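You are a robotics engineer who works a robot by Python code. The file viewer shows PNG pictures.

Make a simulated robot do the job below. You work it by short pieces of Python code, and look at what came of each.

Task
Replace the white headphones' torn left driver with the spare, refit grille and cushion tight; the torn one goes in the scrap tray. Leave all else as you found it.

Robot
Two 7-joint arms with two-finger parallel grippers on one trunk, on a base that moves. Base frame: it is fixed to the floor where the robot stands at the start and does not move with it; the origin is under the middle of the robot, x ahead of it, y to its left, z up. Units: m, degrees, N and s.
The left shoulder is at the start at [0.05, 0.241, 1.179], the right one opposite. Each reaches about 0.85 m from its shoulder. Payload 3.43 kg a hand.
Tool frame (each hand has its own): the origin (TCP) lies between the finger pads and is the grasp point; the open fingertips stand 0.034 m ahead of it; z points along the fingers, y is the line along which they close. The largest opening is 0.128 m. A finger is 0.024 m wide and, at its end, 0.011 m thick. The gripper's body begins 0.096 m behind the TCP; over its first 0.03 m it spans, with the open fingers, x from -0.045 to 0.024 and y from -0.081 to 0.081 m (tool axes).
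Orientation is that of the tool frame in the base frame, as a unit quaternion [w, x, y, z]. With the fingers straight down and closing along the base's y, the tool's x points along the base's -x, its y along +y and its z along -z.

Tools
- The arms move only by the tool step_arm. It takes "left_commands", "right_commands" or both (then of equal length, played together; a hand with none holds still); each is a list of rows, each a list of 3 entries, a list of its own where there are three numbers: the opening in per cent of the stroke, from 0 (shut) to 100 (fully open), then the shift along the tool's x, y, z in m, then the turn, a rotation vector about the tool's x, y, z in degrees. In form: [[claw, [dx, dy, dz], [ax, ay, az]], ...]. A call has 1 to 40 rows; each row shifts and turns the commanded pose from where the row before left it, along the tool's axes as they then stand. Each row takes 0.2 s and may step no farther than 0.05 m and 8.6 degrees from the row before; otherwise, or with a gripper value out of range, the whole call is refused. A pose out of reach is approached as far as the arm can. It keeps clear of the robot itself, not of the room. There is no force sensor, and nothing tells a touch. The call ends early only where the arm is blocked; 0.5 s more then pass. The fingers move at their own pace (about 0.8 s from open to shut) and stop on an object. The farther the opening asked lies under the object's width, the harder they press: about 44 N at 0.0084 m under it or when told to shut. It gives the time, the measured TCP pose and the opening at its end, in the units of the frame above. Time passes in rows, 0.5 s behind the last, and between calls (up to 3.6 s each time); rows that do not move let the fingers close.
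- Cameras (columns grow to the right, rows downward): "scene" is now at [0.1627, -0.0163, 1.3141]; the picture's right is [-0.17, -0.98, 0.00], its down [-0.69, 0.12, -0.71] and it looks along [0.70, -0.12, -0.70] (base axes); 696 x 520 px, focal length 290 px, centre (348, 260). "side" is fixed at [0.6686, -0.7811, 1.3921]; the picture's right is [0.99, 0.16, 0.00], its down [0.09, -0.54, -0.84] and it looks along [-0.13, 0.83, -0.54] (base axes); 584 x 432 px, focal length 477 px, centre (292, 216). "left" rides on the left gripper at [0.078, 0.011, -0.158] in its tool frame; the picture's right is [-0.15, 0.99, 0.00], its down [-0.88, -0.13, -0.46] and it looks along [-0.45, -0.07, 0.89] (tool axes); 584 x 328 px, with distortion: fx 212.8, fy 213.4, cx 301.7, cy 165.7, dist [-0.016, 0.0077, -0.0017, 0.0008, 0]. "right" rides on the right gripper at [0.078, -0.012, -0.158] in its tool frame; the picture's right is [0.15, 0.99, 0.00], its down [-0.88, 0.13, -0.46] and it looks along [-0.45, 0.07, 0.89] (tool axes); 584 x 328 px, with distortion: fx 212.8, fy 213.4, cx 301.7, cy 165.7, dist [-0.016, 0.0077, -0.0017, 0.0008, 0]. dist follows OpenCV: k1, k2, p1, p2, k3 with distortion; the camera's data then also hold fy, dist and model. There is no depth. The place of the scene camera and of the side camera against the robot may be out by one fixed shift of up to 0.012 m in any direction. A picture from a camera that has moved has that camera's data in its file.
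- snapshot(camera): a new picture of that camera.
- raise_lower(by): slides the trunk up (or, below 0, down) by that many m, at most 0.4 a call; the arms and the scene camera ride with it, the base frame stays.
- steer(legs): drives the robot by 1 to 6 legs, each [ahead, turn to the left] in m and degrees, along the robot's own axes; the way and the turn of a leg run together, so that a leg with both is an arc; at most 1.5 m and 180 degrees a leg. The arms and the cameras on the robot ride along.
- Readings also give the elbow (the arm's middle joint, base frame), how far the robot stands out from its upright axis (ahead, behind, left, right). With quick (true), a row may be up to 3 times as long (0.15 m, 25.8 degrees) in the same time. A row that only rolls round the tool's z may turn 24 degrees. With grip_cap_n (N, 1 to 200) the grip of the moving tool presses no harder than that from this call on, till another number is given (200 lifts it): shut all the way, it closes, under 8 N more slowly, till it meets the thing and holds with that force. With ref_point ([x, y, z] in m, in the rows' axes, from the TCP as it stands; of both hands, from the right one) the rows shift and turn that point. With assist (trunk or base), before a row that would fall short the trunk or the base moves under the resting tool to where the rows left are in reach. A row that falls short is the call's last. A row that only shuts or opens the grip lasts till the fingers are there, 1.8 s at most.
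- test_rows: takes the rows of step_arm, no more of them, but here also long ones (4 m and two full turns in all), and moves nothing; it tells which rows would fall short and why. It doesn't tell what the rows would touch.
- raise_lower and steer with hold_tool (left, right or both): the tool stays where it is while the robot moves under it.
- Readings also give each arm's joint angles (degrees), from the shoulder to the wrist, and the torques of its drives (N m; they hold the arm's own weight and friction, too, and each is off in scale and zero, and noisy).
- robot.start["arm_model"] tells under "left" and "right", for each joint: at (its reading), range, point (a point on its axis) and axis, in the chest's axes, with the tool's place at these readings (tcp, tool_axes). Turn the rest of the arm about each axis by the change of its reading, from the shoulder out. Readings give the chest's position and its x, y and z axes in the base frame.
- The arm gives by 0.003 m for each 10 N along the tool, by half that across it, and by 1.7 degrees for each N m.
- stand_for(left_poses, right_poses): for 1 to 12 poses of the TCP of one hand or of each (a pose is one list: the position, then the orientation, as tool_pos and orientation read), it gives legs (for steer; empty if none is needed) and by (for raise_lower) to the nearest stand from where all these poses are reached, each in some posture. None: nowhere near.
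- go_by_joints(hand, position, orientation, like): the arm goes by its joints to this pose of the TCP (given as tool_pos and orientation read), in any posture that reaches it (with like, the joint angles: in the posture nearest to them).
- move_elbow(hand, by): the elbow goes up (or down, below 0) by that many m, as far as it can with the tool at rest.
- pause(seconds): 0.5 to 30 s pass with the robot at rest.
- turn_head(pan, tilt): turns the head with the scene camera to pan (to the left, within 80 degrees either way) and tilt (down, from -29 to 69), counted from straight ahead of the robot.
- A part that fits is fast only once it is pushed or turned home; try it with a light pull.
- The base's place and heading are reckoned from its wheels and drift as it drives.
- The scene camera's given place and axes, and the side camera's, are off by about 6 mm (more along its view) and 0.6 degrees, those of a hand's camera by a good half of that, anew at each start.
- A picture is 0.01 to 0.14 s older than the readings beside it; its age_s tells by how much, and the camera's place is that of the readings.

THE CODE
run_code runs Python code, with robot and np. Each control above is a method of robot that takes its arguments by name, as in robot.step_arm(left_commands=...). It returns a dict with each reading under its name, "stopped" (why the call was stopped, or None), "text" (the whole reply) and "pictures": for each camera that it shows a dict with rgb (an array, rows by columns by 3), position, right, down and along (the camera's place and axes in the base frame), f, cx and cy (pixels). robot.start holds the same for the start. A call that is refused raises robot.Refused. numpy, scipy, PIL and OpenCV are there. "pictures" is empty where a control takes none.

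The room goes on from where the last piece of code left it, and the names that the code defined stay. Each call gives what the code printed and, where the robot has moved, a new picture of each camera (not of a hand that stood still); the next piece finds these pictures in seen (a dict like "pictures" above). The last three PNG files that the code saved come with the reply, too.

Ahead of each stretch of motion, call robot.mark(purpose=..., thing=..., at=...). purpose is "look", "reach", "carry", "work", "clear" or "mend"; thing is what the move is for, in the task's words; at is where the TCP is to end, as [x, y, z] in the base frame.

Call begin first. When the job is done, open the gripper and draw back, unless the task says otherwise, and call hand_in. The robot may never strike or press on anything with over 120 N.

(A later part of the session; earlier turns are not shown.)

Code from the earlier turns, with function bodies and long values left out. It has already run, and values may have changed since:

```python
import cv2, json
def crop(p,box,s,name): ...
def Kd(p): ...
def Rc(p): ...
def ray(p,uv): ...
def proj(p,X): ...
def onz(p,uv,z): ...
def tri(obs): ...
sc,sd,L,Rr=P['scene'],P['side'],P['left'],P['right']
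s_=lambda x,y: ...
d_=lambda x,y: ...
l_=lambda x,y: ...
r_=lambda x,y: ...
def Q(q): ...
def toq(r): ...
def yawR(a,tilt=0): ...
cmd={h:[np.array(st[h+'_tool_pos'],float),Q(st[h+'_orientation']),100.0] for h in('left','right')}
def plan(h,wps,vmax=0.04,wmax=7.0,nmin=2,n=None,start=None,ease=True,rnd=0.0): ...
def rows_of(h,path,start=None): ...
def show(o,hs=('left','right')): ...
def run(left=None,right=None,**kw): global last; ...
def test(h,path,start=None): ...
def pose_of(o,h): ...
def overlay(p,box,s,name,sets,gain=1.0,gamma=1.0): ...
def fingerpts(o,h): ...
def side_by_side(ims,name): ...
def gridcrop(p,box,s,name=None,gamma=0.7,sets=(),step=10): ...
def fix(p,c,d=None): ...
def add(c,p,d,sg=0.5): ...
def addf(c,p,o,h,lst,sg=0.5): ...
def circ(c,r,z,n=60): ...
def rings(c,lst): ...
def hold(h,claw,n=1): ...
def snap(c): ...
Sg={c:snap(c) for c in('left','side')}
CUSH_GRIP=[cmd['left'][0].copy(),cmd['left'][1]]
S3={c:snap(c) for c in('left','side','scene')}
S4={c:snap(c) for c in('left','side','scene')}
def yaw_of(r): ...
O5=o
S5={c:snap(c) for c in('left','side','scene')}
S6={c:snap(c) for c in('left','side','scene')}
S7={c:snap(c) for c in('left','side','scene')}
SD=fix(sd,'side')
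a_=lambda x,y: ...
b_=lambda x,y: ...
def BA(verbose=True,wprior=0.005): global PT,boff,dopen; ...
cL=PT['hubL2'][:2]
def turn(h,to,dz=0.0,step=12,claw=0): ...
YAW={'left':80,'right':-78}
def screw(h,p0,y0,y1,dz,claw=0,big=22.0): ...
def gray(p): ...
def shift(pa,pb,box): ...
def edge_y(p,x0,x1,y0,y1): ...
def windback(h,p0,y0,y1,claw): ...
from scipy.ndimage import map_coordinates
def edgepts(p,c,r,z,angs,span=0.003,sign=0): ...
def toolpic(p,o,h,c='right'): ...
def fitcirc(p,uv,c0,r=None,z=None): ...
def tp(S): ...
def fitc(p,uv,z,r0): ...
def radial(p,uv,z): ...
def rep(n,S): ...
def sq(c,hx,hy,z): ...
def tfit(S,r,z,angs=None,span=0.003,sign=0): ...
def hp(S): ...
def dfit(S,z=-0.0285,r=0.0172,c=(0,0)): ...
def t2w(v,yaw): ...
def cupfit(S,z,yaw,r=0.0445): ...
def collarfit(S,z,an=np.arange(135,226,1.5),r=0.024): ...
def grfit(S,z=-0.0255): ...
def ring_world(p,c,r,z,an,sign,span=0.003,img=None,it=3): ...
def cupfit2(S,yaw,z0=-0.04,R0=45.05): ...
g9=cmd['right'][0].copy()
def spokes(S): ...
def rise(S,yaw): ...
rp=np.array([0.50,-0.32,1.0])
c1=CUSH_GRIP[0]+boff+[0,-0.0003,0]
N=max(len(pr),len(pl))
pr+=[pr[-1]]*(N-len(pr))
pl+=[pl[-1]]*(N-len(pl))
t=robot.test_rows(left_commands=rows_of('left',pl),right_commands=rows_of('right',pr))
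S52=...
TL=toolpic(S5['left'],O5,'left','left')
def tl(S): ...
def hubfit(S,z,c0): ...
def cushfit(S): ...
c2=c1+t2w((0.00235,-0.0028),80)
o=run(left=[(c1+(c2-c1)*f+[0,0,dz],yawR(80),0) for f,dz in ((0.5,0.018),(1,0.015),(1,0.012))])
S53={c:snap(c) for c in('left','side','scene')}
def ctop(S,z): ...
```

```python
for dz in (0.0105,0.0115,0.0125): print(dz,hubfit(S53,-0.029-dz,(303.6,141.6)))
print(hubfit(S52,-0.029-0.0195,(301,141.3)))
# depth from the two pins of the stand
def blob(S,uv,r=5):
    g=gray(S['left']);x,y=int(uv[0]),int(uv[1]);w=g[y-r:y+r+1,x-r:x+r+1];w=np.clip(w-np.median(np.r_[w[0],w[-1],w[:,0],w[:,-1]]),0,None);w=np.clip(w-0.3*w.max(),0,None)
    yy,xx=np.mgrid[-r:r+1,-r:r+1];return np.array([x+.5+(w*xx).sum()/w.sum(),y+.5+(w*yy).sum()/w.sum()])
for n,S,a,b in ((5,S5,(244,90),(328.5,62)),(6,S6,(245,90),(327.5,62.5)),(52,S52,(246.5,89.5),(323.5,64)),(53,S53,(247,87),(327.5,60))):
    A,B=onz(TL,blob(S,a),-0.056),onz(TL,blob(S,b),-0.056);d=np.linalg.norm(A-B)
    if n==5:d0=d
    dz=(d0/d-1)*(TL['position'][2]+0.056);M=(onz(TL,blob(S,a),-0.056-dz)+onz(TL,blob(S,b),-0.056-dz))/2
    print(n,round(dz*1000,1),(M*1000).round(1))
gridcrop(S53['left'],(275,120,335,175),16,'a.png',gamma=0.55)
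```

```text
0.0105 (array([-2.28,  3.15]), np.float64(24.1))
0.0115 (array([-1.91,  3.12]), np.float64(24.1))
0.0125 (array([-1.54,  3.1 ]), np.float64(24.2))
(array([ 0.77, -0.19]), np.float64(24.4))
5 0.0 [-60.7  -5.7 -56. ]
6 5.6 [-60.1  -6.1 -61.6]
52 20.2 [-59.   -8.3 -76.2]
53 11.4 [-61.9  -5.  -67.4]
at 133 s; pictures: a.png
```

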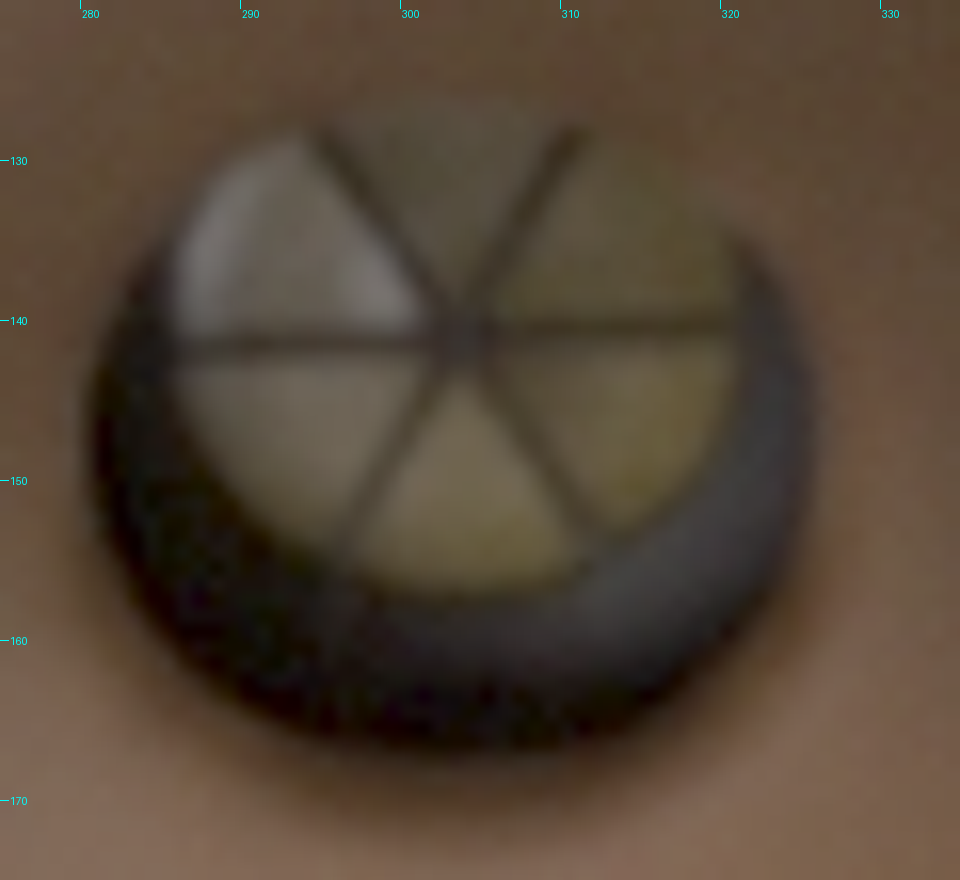

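```python
c3=c2+t2w((-0.0005,0.0005),80)
robot.mark(purpose="carry",thing="left cushion",at=c3.tolist())
o=run(left=[(c3+[0,0,dz],yawR(y),0) for dz,y in ((0.010,79.7),(0.007,79.2),(0.004,79),(0.0015,79),(0,79),(-0.001,79))]);YAW['left']=79
O54=o;S54={c:snap(c) for c in('left','side','scene')}
def pins(S,a,b):
    A,B=onz(TL,blob(S,a),-0.056),onz(TL,blob(S,b),-0.056);d=np.linalg.norm(A-B);return round((d0/d-1)*(TL['position'][2]+0.056)*1000,1)
print(hubfit(S54,-0.029,(303.6,146.5)),ctop(S54,0.892),ctop(S5,0.892));hp(S54)
side_by_side([gridcrop(S5['left'],(215,45,395,205),3.5),gridcrop(S54['left'],(215,45,395,205),3.5)],'a.png')
side_by_side([gridcrop(S5['side'],(285,170,365,235),7.5),gridcrop(S54['side'],(285,170,365,235),7.5)],'b.png')
```

```text
t 134.7 stopped None
left [0.5998 0.0281 0.9169] err mm [-2.3 -0.7  0.9] rot err [ 0.09  0.07 -0.12] open 0.0918
   j [86.1, 19.4, -91.3, 104.8, -94.3, 88.5, -15.5] tq [4.81, -0.06, 5.95, -0.51, -0.24, -0.18, 0.37] elb [0.5583, 0.3267, 1.1596]
(array([-1.2 ,  2.47]), np.float64(24.8)) 189.4 189.4
Rcush [-0.92 -0.34] band L [0.05 0.56]
at 135 s; pictures: scene, left, side, a.png, b.png
```

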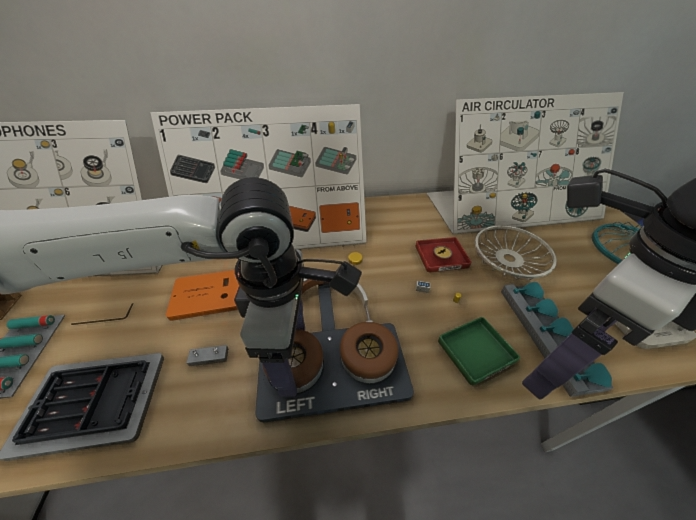

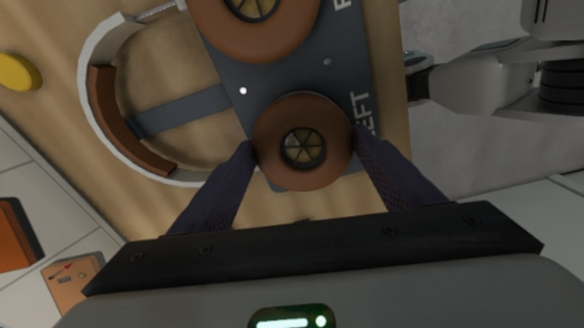

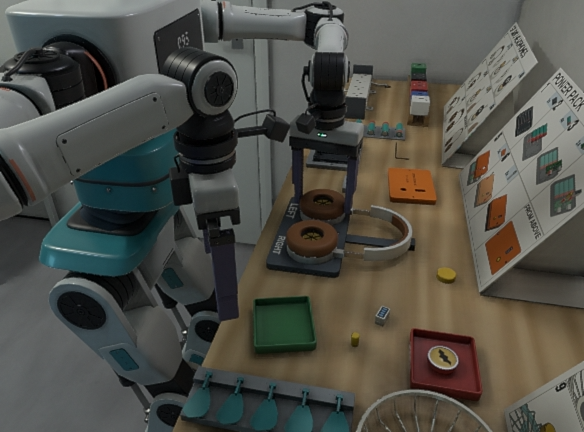

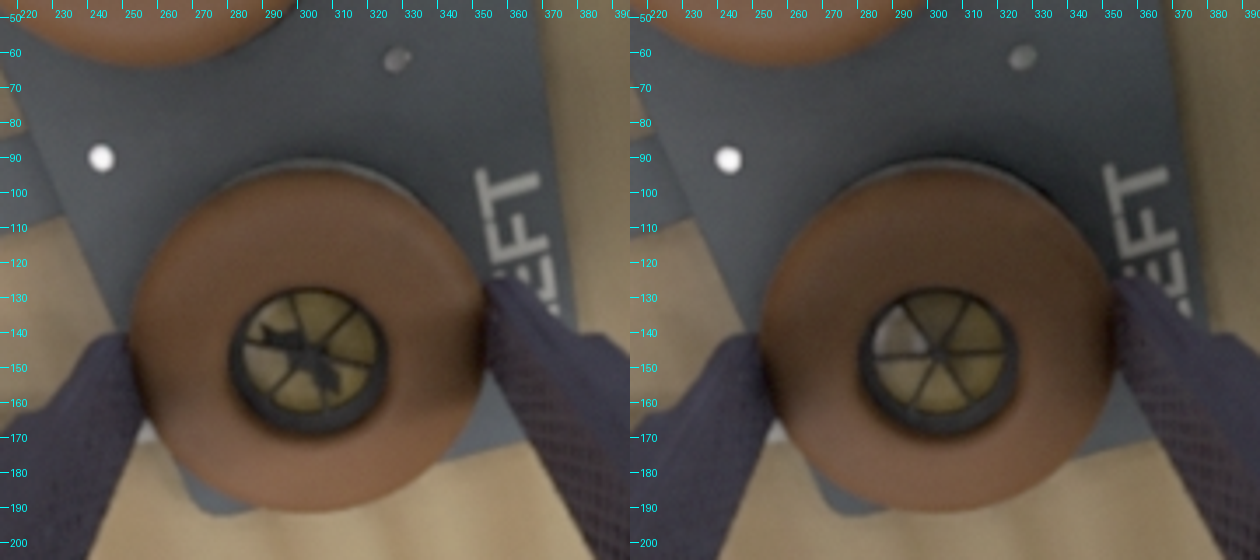

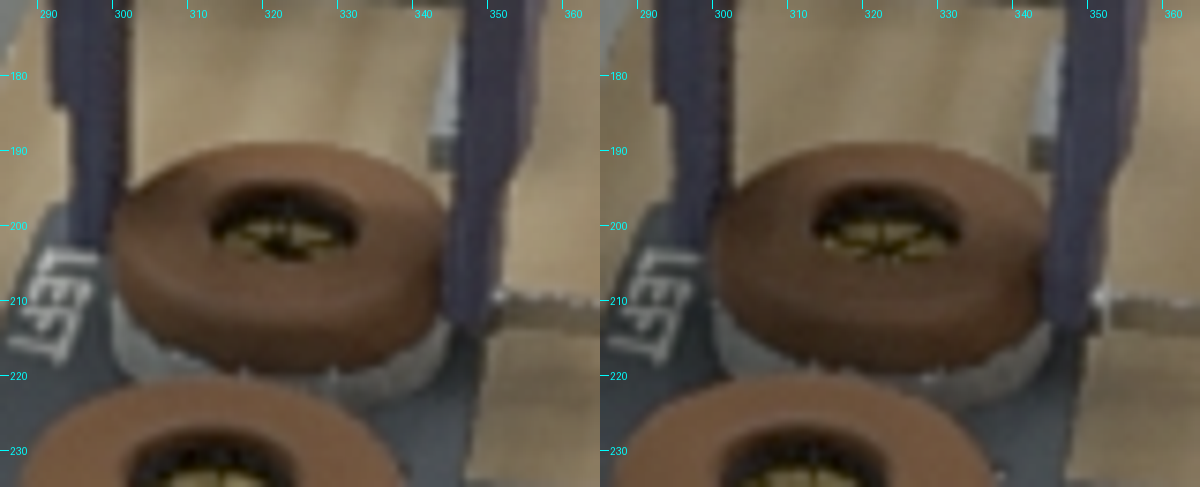

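```python
robot.mark(purpose="work",thing="left cushion",at=cmd['left'][0].tolist())
o=run(left=hold('left',0)+turn('left',55,step=8),grip_cap_n=14)
def lrep(o):
    S={c:snap(c) for c in('left','side','scene')}
    print('>>> yaw',YAW['left'],'torque',o['left_joint torques'][6],hubfit(S,-0.029,(303.6,146.5)),ctop(S,0.892),end=' ');hp(S);return S
S=lrep(o)
for k in range(4):
    if o['left_joint torques'][6]<-0.05: break
    o=run(left=turn('left',YAW['left']-5,step=8));S=lrep(o)
O55=o;S55=S
side_by_side([gridcrop(Sg['left'],(215,45,395,205),3.5),gridcrop(S55['left'],(215,45,395,205),3.5)],'a.png')
side_by_side([gridcrop(Sg['side'],(280,170,380,275),6),gridcrop(S55['side'],(280,170,380,275),6)],'b.png')
```

```text
t 136.3 stopped None
left [0.5993 0.0278 0.9142] err mm [-2.8 -1.  -1.8] rot err [-0.05 -0.15 -0.08] open 0.0913
   j [86.3, 19.6, -91.8, 105.1, -94.3, 87.9, -39.5] tq [7.07, 0.43, 7.46, 0.16, -0.11, 0.14, 0.07] elb [0.5568, 0.3249, 1.1632]
>>> yaw 55 torque 0.07 (array([-0.76,  2.25]), np.float64(48.5)) 189.42 Rcush [-1.08 -0.28] band L [0.09 0.6 ]
t 137.2 stopped None
left [0.5993 0.0278 0.9142] err mm [-2.8 -1.  -1.8] rot err [-0.1  -0.05 -0.2 ] open 0.0909
   j [86.4, 19.6, -91.9, 105.1, -94.2, 87.8, -44.7] tq [7.09, 0.3, 7.16, 0.06, -0.24, 0.05, -0.05] elb [0.5568, 0.3249, 1.1632]
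>>> yaw 50 torque -0.05 (array([-0.83,  2.3 ]), np.float64(53.7)) 189.4 Rcush [-1.14 -0.28] band L [0.08 0.58]
t 137.9 stopped None
left [0.5994 0.0278 0.9142] err mm [-2.7 -1.  -1.8] rot err [-0.11 -0.04  0.28] open 0.0909
   j [86.4, 19.6, -92.0, 105.0, -94.2, 87.7, -49.0] tq [7.29, 0.32, 7.19, 0.3, -0.27, -0.03, -0.16] elb [0.5606, 0.3253, 1.164]
>>> yaw 45 torque -0.16 (array([-0.83,  2.35]), np.float64(57.6)) 189.32 Rcush [-1.07 -0.28] band L [0.05 0.59]
at 138 s; pictures: scene, left, side, a.png, b.png
```

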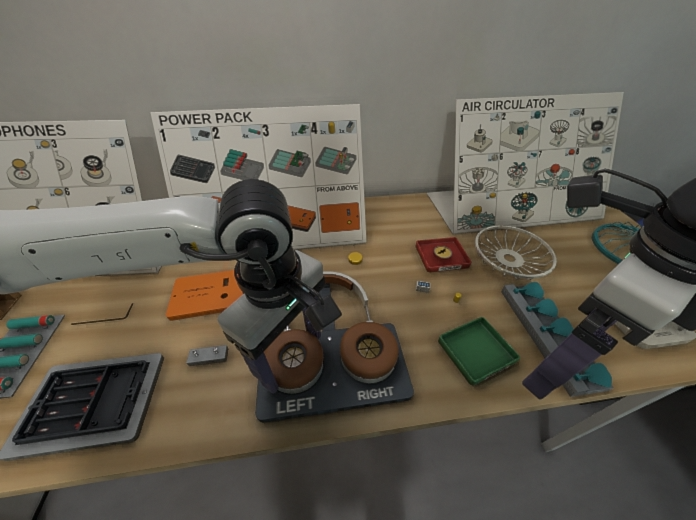

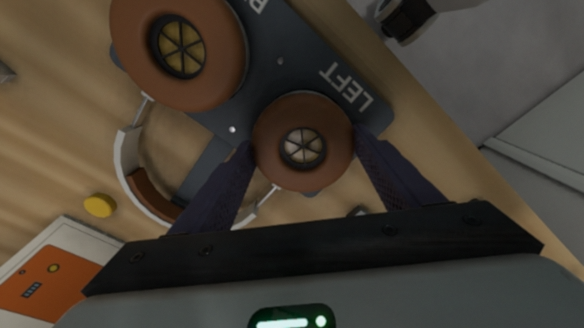

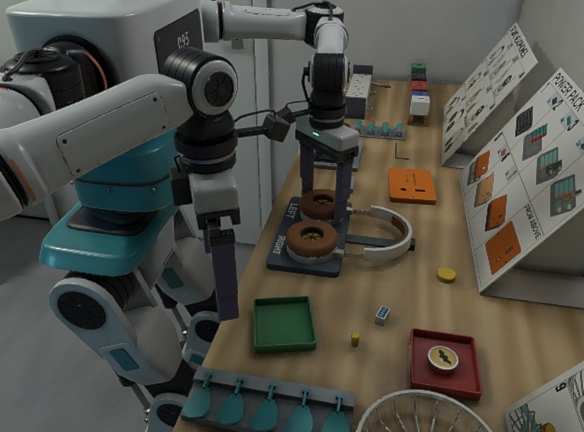

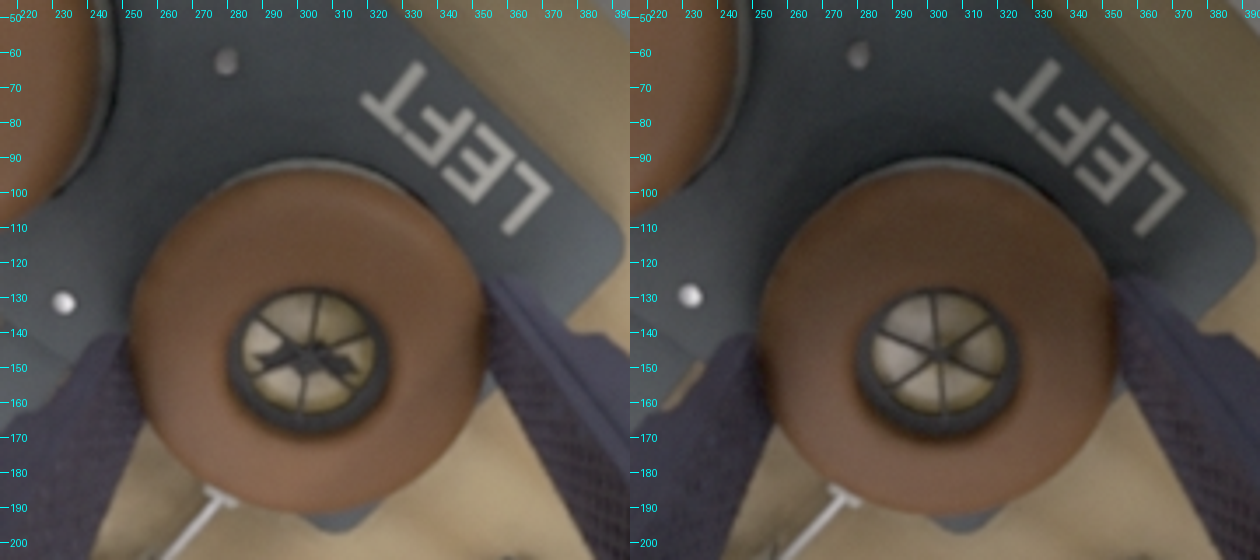

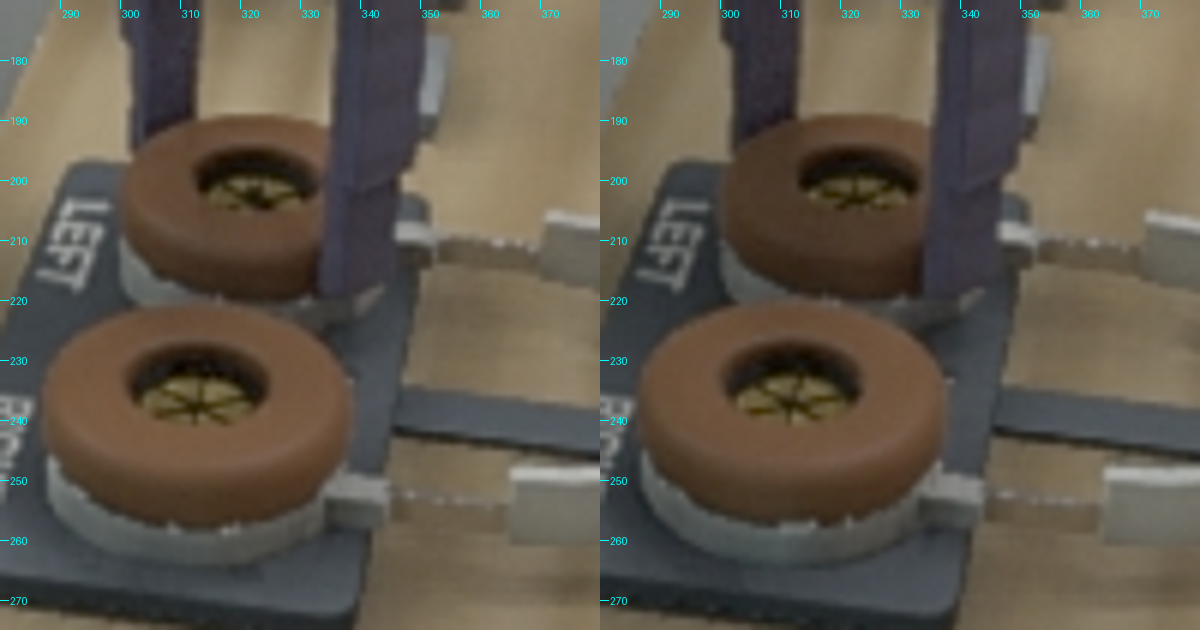

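```python
robot.mark(purpose="work",thing="left cushion",at=cmd['left'][0].tolist())
o=run(left=hold('left',0,2)+turn('left',42,step=8),grip_cap_n=25)
O56=o;S56=lrep(o)
def cedge(S):
    q=tl(S);rgb=q['rgb'].astype(np.float32);q2=dict(q);q2['rgb']=np.repeat(((rgb[...,0]-rgb[...,2])/(rgb.sum(2)+10)*300)[...,None],3,2)
    return cushfit(S)[0].round(2)
print(cedge(S54),cedge(S55),cedge(S56))
```

```text
t 139.0 stopped None
left [0.5994 0.0278 0.9142] err mm [-2.7 -1.  -1.8] rot err [0.  0.  0.2] open 0.0908
   j [86.5, 19.6, -92.0, 105.0, -94.1, 87.7, -52.2] tq [6.74, 0.28, 7.03, 0.34, -0.23, 0.09, 0.02] elb [0.5606, 0.3253, 1.164]
>>> yaw 42 torque 0.02 (array([-0.85,  2.35]), np.float64(1.0)) 189.25 Rcush [-1.07 -0.26] band L [0.12 0.65]
[-2.28  2.13 45.86] [-1.83  1.53 46.54] [-2.27  1.67 46.14]
at 139 s; pictures: scene, left, side
```

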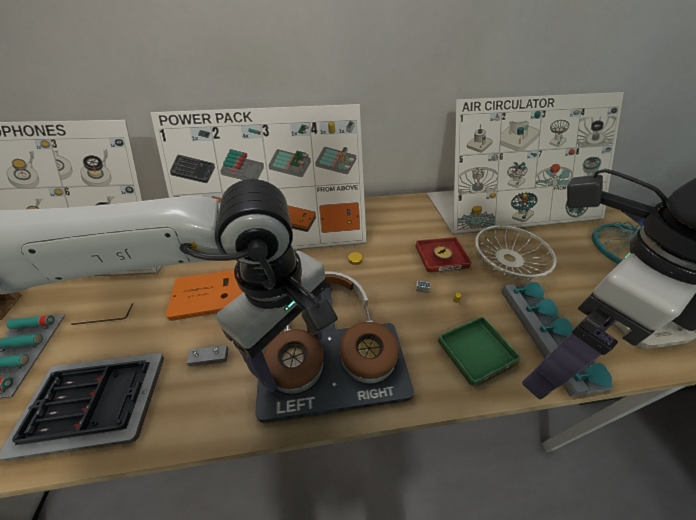

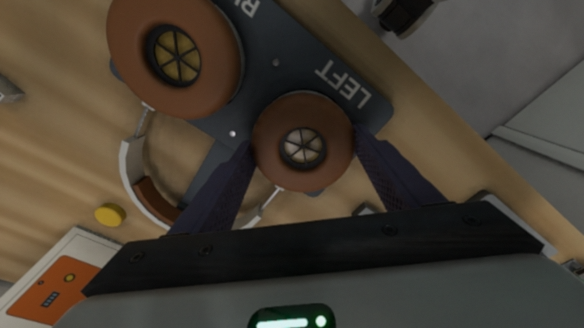

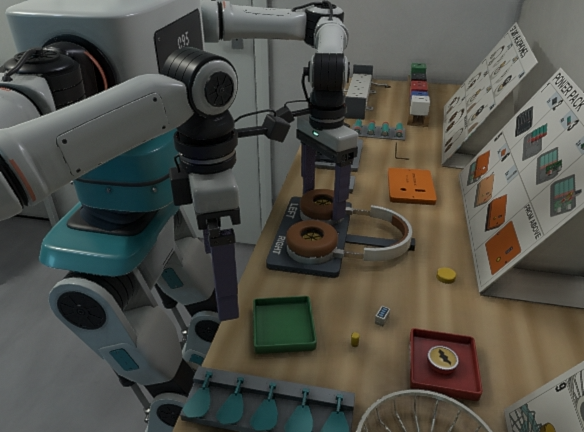

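```python
robot.mark(purpose="work",thing="left cushion",at=cmd['left'][0].tolist())
o=run(left=turn('left',39,step=8))
O57=o;S57=lrep(o)
print(cedge(S57))
side_by_side([gridcrop(S['side'],(295,205,350,230),8) for S in (S54,S55,S57)],'a.png')
side_by_side([gridcrop(S['scene'],(258,335,328,398),6) for S in (S55,S56,S57)],'b.png')
```

```text
t 139.6 stopped None
left [0.5994 0.0278 0.9142] err mm [-2.7 -1.  -1.8] rot err [-0.07 -0.15  0.15] open 0.0908
   j [86.5, 19.6, -92.1, 105.0, -94.1, 87.6, -55.2] tq [7.43, 0.15, 7.17, 0.36, -0.21, -0.01, 0.03] elb [0.5606, 0.3253, 1.164]
>>> yaw 39 torque 0.03 (array([-0.81,  2.3 ]), np.float64(3.8)) 189.16 Rcush [-1.08 -0.28] band L [0.11 0.65]
[-2.24  1.32 46.31]
at 140 s; pictures: scene, left, side, a.png, b.png
```

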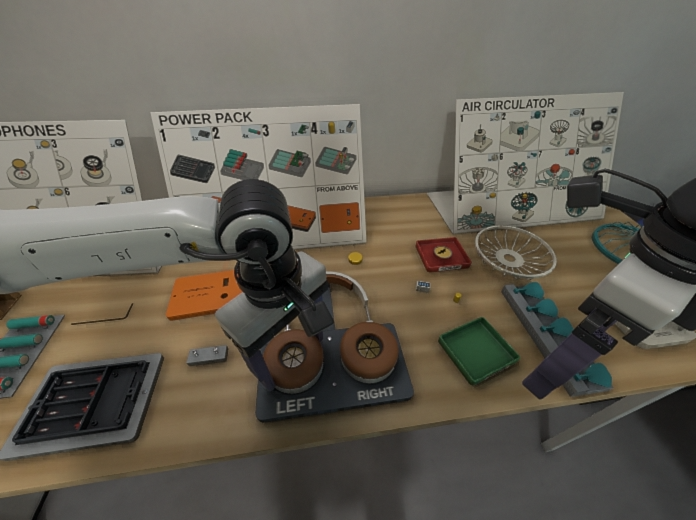

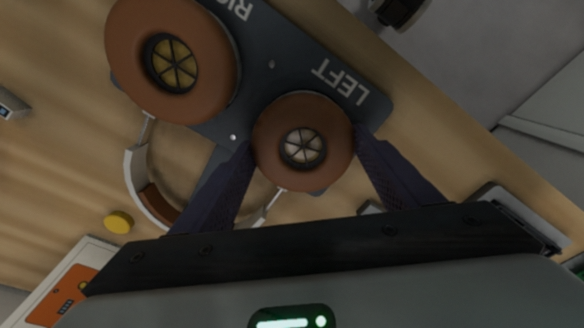

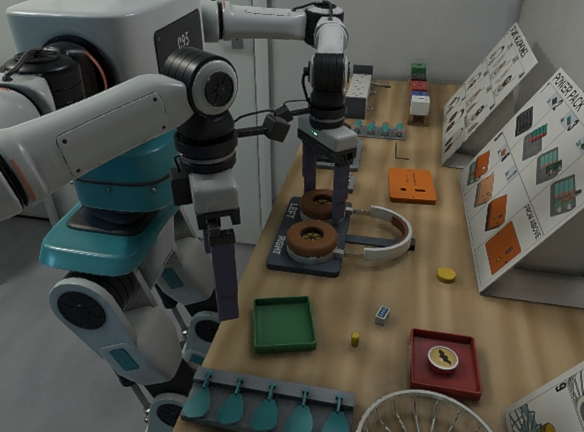

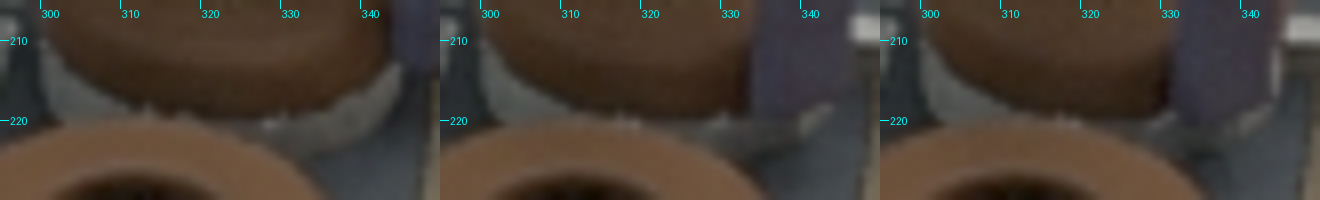

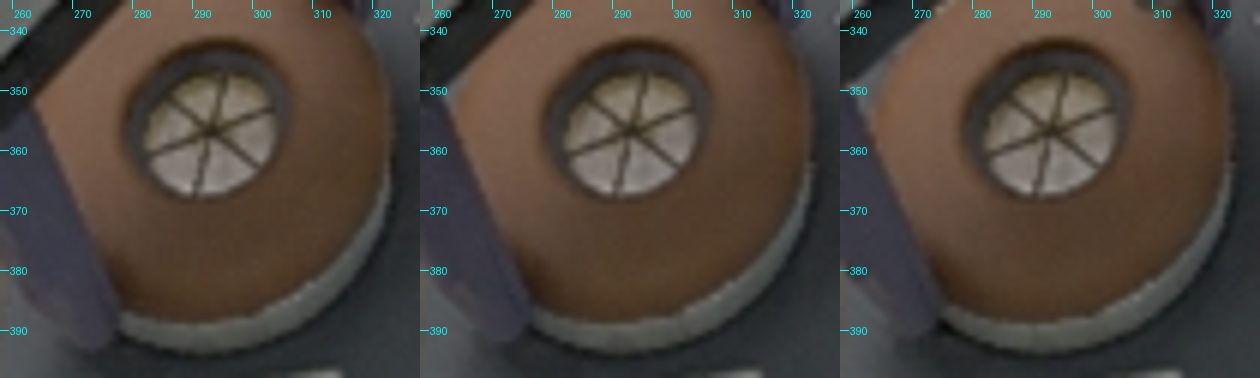

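```python
robot.mark(purpose="work",thing="left cushion",at=cmd['left'][0].tolist())
o=run(left=hold('left',0,3),grip_cap_n=200)
o=run(left=turn('left',37.5,step=8))
O58=o;S58=lrep(o)
print(cedge(S58))
```

```text
t 140.4 stopped None
left [0.5994 0.0278 0.9142] err mm [-2.7 -1.  -1.8] rot err [ 0.    0.   -0.57] open 0.0904
   j [86.5, 19.6, -92.1, 105.0, -94.1, 87.6, -55.9] tq [6.49, 0.57, 7.21, 0.41, -0.38, 0.16, 0.44] elb [0.5606, 0.3253, 1.164]
t 141.0 stopped None
left [0.5994 0.0278 0.9142] err mm [-2.7 -1.  -1.8] rot err [-0.07 -0.15  0.2 ] open 0.0904
   j [86.5, 19.6, -92.1, 105.0, -94.1, 87.6, -56.6] tq [6.77, 0.39, 7.18, 0.21, -0.23, 0.04, 0.03] elb [0.5606, 0.3253, 1.164]
>>> yaw 37.5 torque 0.03 (array([-0.84,  2.32]), np.float64(5.9)) 189.18 Rcush [-1.11 -0.29] band L [0.09 0.64]
[-2.23  1.36 46.23]
at 141 s; pictures: scene, side
```

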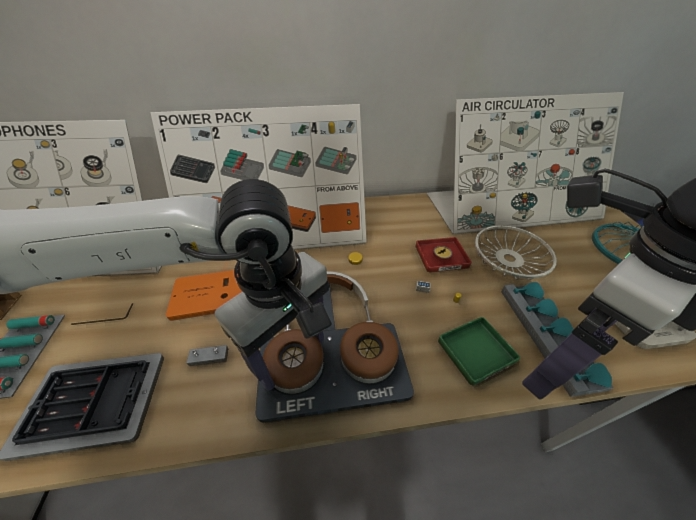

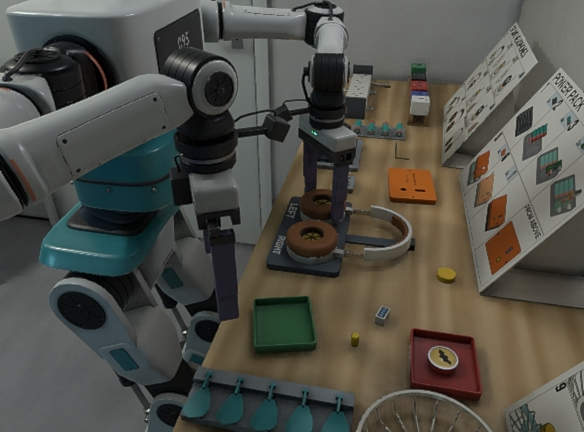

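```python
o=run(left=turn('left',35.5,step=8))
O59=o;S59=lrep(o)
print(cedge(S59))
```

```text
t 141.8 stopped None
left [0.5994 0.0278 0.9142] err mm [-2.7 -1.  -1.8] rot err [-0.11 -0.03 -0.22] open 0.0904
   j [86.6, 19.6, -92.1, 105.0, -94.1, 87.6, -59.2] tq [6.75, 0.56, 7.13, -0.44, -0.21, 0.04, 0.1] elb [0.5606, 0.3253, 1.164]
>>> yaw 35.5 torque 0.1 (array([-0.84,  2.27]), np.float64(8.2)) 189.09 Rcush [-1.08 -0.3 ] band L [0.06 0.63]
[-2.03  1.46 46.4 ]
at 142 s; pictures: scene, side
```

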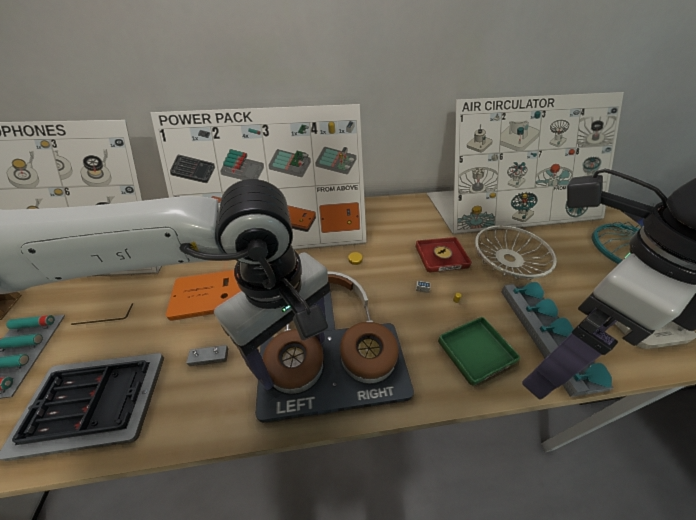

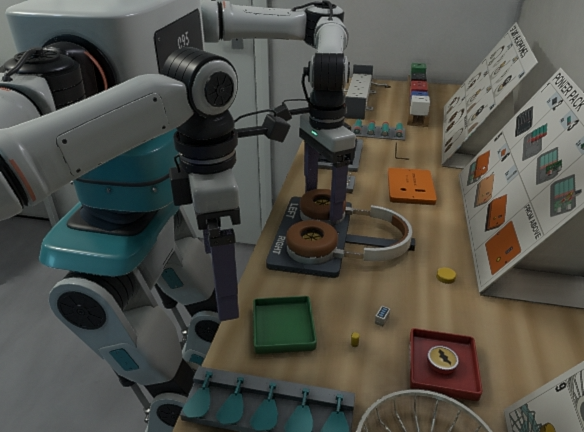

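```python
robot.mark(purpose="work",thing="left cushion",at=cmd['left'][0].tolist())
for k in range(6):
    o=run(left=turn('left',YAW['left']-3,step=8));S=lrep(o)
    if o['left_joint torques'][6]<-0.3: break
O60=o;S60=S
```

```text
t 142.6 stopped None
left [0.5994 0.0278 0.9142] err mm [-2.7 -1.  -1.8] rot err [-0.11 -0.03 -0.45] open 0.0904
   j [86.6, 19.6, -92.2, 105.0, -94.0, 87.5, -62.4] tq [6.83, 0.56, 6.94, -0.39, -0.18, 0.04, 0.0] elb [0.5561, 0.3242, 1.1652]
>>> yaw 32.5 torque 0.0 (array([-0.86,  2.23]), np.float64(11.2)) 188.93 Rcush [-1.09 -0.28] band L [0.03 0.64]
t 143.2 stopped None
left [0.5995 0.0278 0.9142] err mm [-2.6 -1.  -1.8] rot err [-0.11 -0.03  0.05] open 0.0904
   j [86.6, 19.6, -92.2, 105.0, -94.0, 87.5, -64.8] tq [7.21, 0.04, 7.54, 0.04, -0.16, 0.12, -0.02] elb [0.5561, 0.3242, 1.1652]
>>> yaw 29.5 torque -0.02 (array([-0.82,  2.23]), np.float64(13.7)) 189.39 Rcush [-1.12 -0.26] band L [0.06 0.62]
t 143.9 stopped None
left [0.5995 0.0277 0.9142] err mm [-2.6 -1.1 -1.8] rot err [-0.09 -0.14 -0.37] open 0.0904
   j [86.7, 19.6, -92.2, 105.0, -93.9, 87.4, -68.2] tq [6.87, -0.11, 7.61, -0.1, -0.21, 0.08, 0.02] elb [0.5561, 0.3242, 1.1652]
>>> yaw 26.5 torque 0.02 (array([-0.79,  2.24]), np.float64(17.0)) 189.13 Rcush [-1.09 -0.28] band L [0.06 0.64]
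t 144.7 stopped None
left [0.5995 0.0277 0.9142] err mm [-2.6 -1.1 -1.8] rot err [-0.11 -0.02 -0.32] open 0.0904
   j [86.7, 19.6, -92.3, 104.9, -93.9, 87.4, -71.3] tq [6.56, -0.36, 6.6, -0.05, -0.34, 0.03, -0.01] elb [0.5561, 0.3242, 1.1652]
>>> yaw 23.5 torque -0.01 (array([-0.88,  2.3 ]), np.float64(20.8)) 188.9 Rcush [-1.07 -0.28] band L [0.06 0.62]
t 145.3 stopped None
left [0.5995 0.0277 0.9142] err mm [-2.6 -1.1 -1.8] rot err [-0.09 -0.13  0.01] open 0.0904
   j [86.7, 19.6, -92.3, 104.9, -93.9, 87.4, -73.8] tq [6.65, -0.37, 6.81, 0.11, -0.38, 0.02, 0.06] elb [0.5561, 0.3242, 1.1652]
>>> yaw 20.5 torque 0.06 (array([-0.92,  2.27]), np.float64(21.4)) 189.16 Rcush [-1.1  -0.29] band L [0.06 0.62]
t 145.9 stopped None
left [0.5995 0.0277 0.9142] err mm [-2.6 -1.1 -1.8] rot err [-0.21 -0.15  0.22] open 0.0904
   j [86.8, 19.6, -92.3, 104.9, -93.9, 87.3, -76.8] tq [6.51, -0.03, 6.47, -0.02, -0.28, 0.03, 0.09] elb [0.5561, 0.3242, 1.1652]
>>> yaw 17.5 torque 0.09 (array([-0.76,  2.2 ]), np.float64(25.4)) 188.81 Rcush [-1.11 -0.26] band L [0.04 0.61]
at 146 s; pictures: scene, left, side
```

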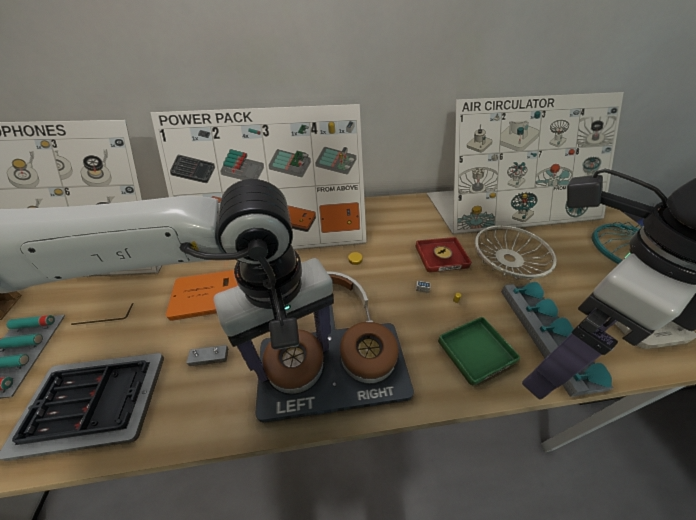

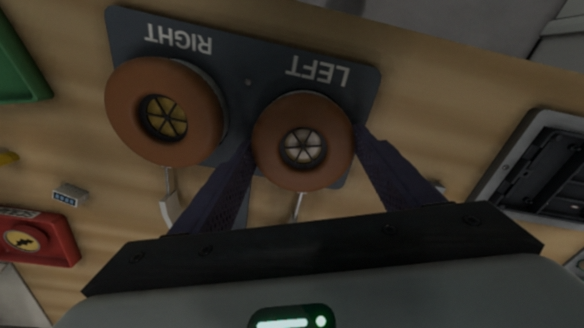

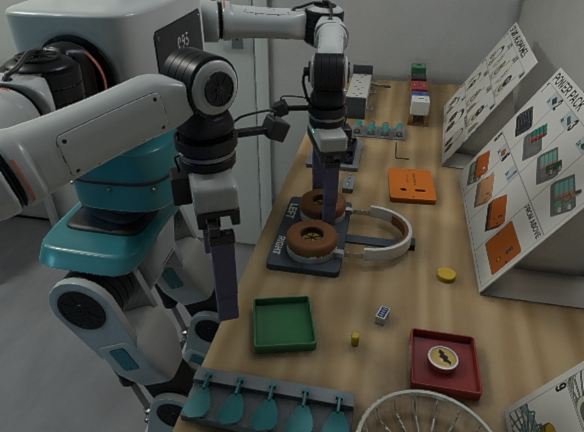

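```python
c4=cmd['left'][0].copy()
robot.mark(purpose="work",thing="left cushion",at=(c4+[0,0,0.0055]).tolist())
o=run(left=plan('left',[(c4+[0,0,0.0055],None,0)],n=3))
O61=o;S61={c:snap(c) for c in('left','side','scene')}
hp(S60);hp(S61);print(hubfit(S61,-0.029,(303.6,146)))
side_by_side([gridcrop(S60['left'],(215,45,395,205),3.5),gridcrop(S61['left'],(215,45,395,205),3.5)],'a.png')
side_by_side([gridcrop(S60['side'],(280,170,380,275),6),gridcrop(S61['side'],(280,170,380,275),6)],'b.png')
```

```text
t 146.8 stopped None
left [0.6014 0.029  0.919 ] err mm [-0.7  0.2 -2.5] rot err [ 0.11  0.02 -0.7 ] open 0.0904
   j [87.2, 19.5, -92.0, 104.9, -93.3, 87.9, -77.6] tq [7.35, 0.25, 8.02, 0.46, -0.18, 0.02, 0.21] elb [0.5586, 0.326, 1.1673]
Rcush [-1.11 -0.26] band L [0.04 0.61]
Rcush [-0.9  -1.61] band L [-0.14 -1.07]
(array([-0.89,  2.16]), np.float64(26.9))
at 147 s; pictures: scene, left, side, a.png, b.png
```

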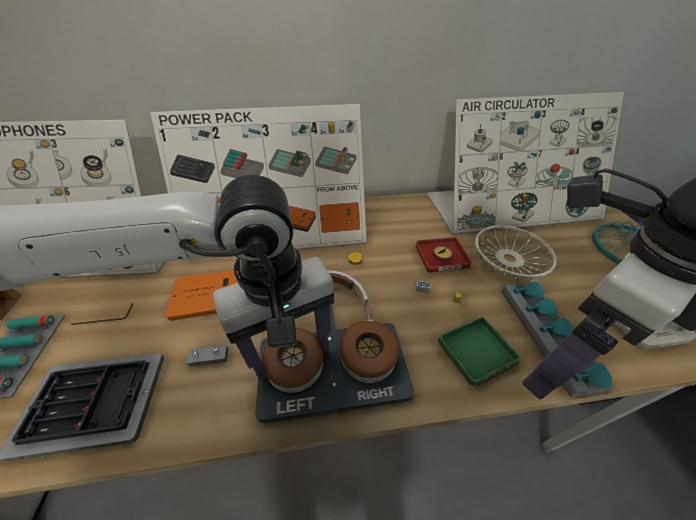

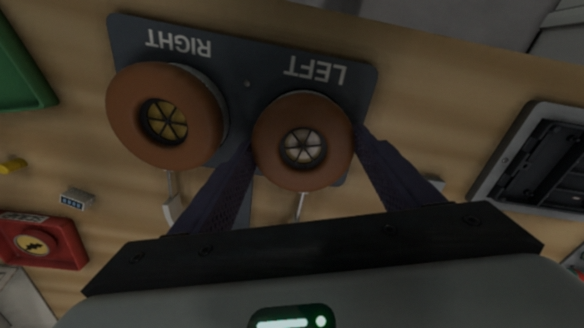

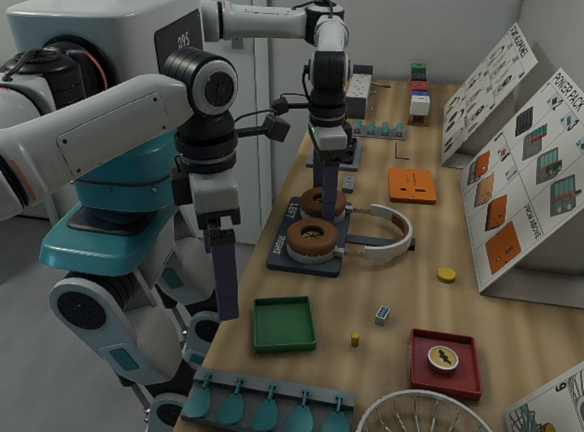

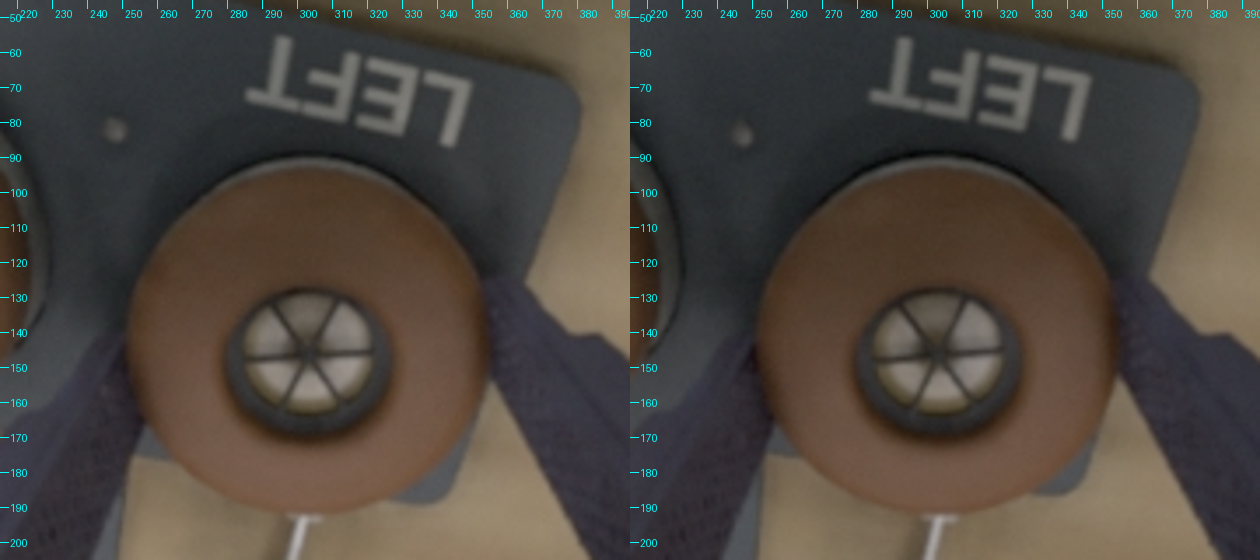

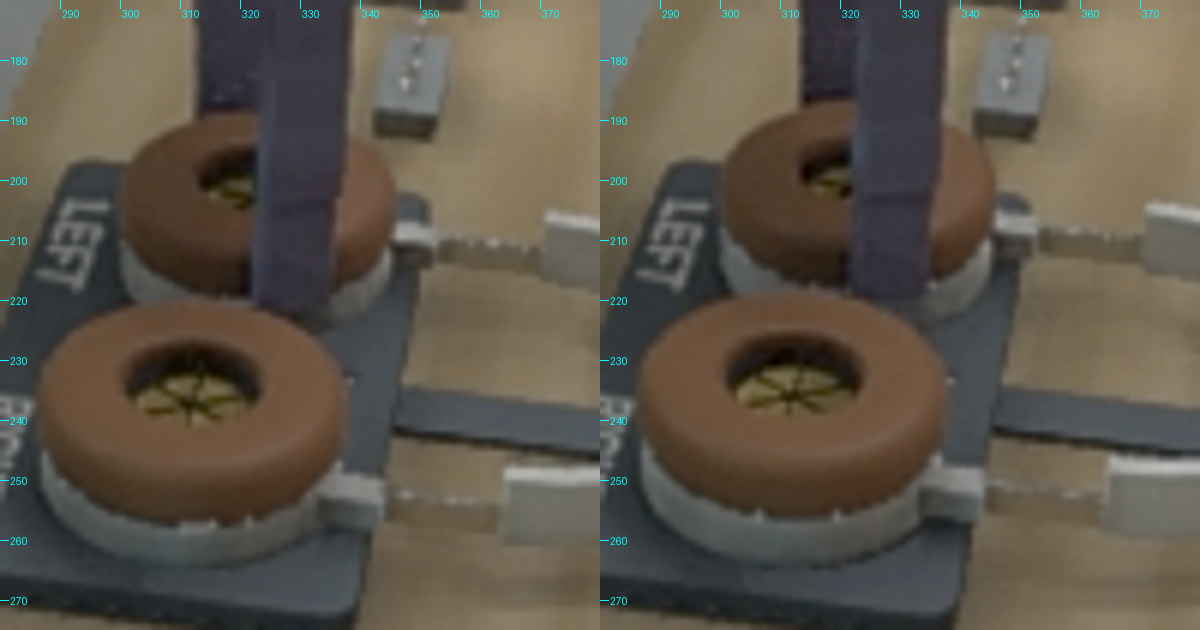

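```python
for n,S in (('start',{'side':sd}),('g',Sg),(3,S3),(4,S4),(5,S5),(6,S6)): print(n,ctop(S,0.892),end=' ');hp(S)
robot.mark(purpose="work",thing="left cushion",at=c4.tolist())
c5=c4+[-0.0005,-0.0003,-0.0003]
o=run(left=[(c5+[0,0,0.003],yawR(17.5),0),(c5+[0,0,0.0008],yawR(17.5),0),(c5,yawR(16.5),0),(c5,yawR(14),0)]);YAW['left']=14
S=lrep(o)
for k in range(6):
    if o['left_joint torques'][6]<-0.3: break
    o=run(left=turn('left',YAW['left']-3.5,step=8));S=lrep(o)
O62=o;S62=S
```

```text
start 189.32 Rcush [-0.51 -0.22] band L [-0.06  0.13]
g 189.46 Rcush [-0.33  0.18] band L [0.14 0.22]
3 188.57 Rcush [-0.43 -1.72] band L [-0.25 -1.8 ]
4 189.42 Rcush [-0.12  0.05] band L [ 0.17 -0.21]
5 189.4 Rcush [-0.02  0.02] band L [ 0.1  -0.18]
6 188.32 Rcush [0.01 0.03] band L [ 0.09 -0.17]
t 148.0 stopped None
left [0.6002 0.0269 0.9138] err mm [-1.4 -1.6 -1.9] rot err [-0.1  -0.13  0.36] open 0.0904
   j [86.8, 19.6, -92.4, 104.9, -93.8, 87.3, -80.0] tq [5.95, -0.55, 6.31, -0.24, -0.31, 0.23, -0.06] elb [0.5587, 0.3262, 1.1662]
>>> yaw 14 torque -0.06 (array([-0.85,  2.21]), np.float64(28.4)) 189.19 Rcush [-0.9  -0.32] band L [-0.02  0.52]
t 148.7 stopped None
left [0.6002 0.0269 0.9138] err mm [-1.4 -1.6 -1.9] rot err [-0.12  0.1   0.17] open 0.0904
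   j [86.8, 19.6, -92.4, 104.9, -93.8, 87.3, -83.7] tq [6.12, -0.69, 6.22, 0.04, -0.12, -0.4, -0.03] elb [0.5587, 0.3262, 1.1662]
>>> yaw 10.5 torque -0.03 (array([-0.85,  2.19]), np.float64(31.9)) 189.15 Rcush [-0.94 -0.33] band L [0.04 0.54]
t 149.3 stopped None
left [0.6002 0.0268 0.9138] err mm [-1.4 -1.7 -1.9] rot err [0.   0.   0.68] open 0.0904
   j [86.9, 19.6, -92.5, 104.9, -93.8, 87.2, -86.9] tq [6.2, 0.17, 6.19, -0.42, -0.29, 0.11, 0.0] elb [0.5587, 0.3262, 1.1662]
>>> yaw 7.0 torque 0.0 (array([-0.82,  2.2 ]), np.float64(35.3)) 189.07 Rcush [-0.96 -0.32] band L [0.09 0.57]
t 149.9 stopped None
left [0.6002 0.0267 0.9138] err mm [-1.4 -1.8 -1.9] rot err [-0.11 -0.    0.74] open 0.0904
   j [86.9, 19.6, -92.5, 104.9, -93.7, 87.2, -90.2] tq [6.55, -0.45, 6.44, 0.1, -0.17, 0.1, -0.16] elb [0.5587, 0.3262, 1.1662]
>>> yaw 3.5 torque -0.16 (array([-0.81,  2.14]), np.float64(38.6)) 188.91 Rcush [-0.92 -0.32] band L [0.   0.56]
t 150.5 stopped None
left [0.6002 0.0267 0.9138] err mm [-1.4 -1.8 -1.9] rot err [-0.11  0.    0.57] open 0.0904
   j [86.9, 19.6, -92.5, 104.9, -93.7, 87.1, -93.8] tq [5.96, 0.35, 6.21, -0.66, -0.28, 0.16, -0.15] elb [0.5587, 0.3262, 1.1662]
>>> yaw 0.0 torque -0.15 (array([-0.78,  2.2 ]), np.float64(42.3)) 189.06 Rcush [-0.93 -0.34] band L [0.03 0.59]
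t 151.2 stopped None
left [0.6002 0.0266 0.9138] err mm [-1.4 -1.9 -1.9] rot err [-0.11  0.    0.18] open 0.0904
   j [87.0, 19.6, -92.6, 104.9, -93.6, 87.1, -97.8] tq [5.48, 0.78, 6.66, 0.84, -0.32, 0.04, 0.01] elb [0.5587, 0.3262, 1.1662]
>>> yaw -3.5 torque 0.01 (array([-0.82,  2.17]), np.float64(46.5)) 188.83 Rcush [-0.99 -0.33] band L [-0.01  0.54]
t 151.9 stopped None
left [0.6002 0.0266 0.9138] err mm [-1.4 -1.9 -1.9] rot err [-0.12 -0.11  0.81] open 0.0904
   j [87.1, 19.5, -92.7, 104.8, -93.6, 87.1, -100.8] tq [6.1, -0.32, 6.69, -0.05, -0.35, 0.27, -0.12] elb [0.5595, 0.3289, 1.1675]
>>> yaw -7.0 torque -0.12 (array([-0.82,  2.16]), np.float64(49.2)) 189.19 Rcush [-0.99 -0.32] band L [-0.05  0.54]
at 152 s; pictures: scene, left, side
```

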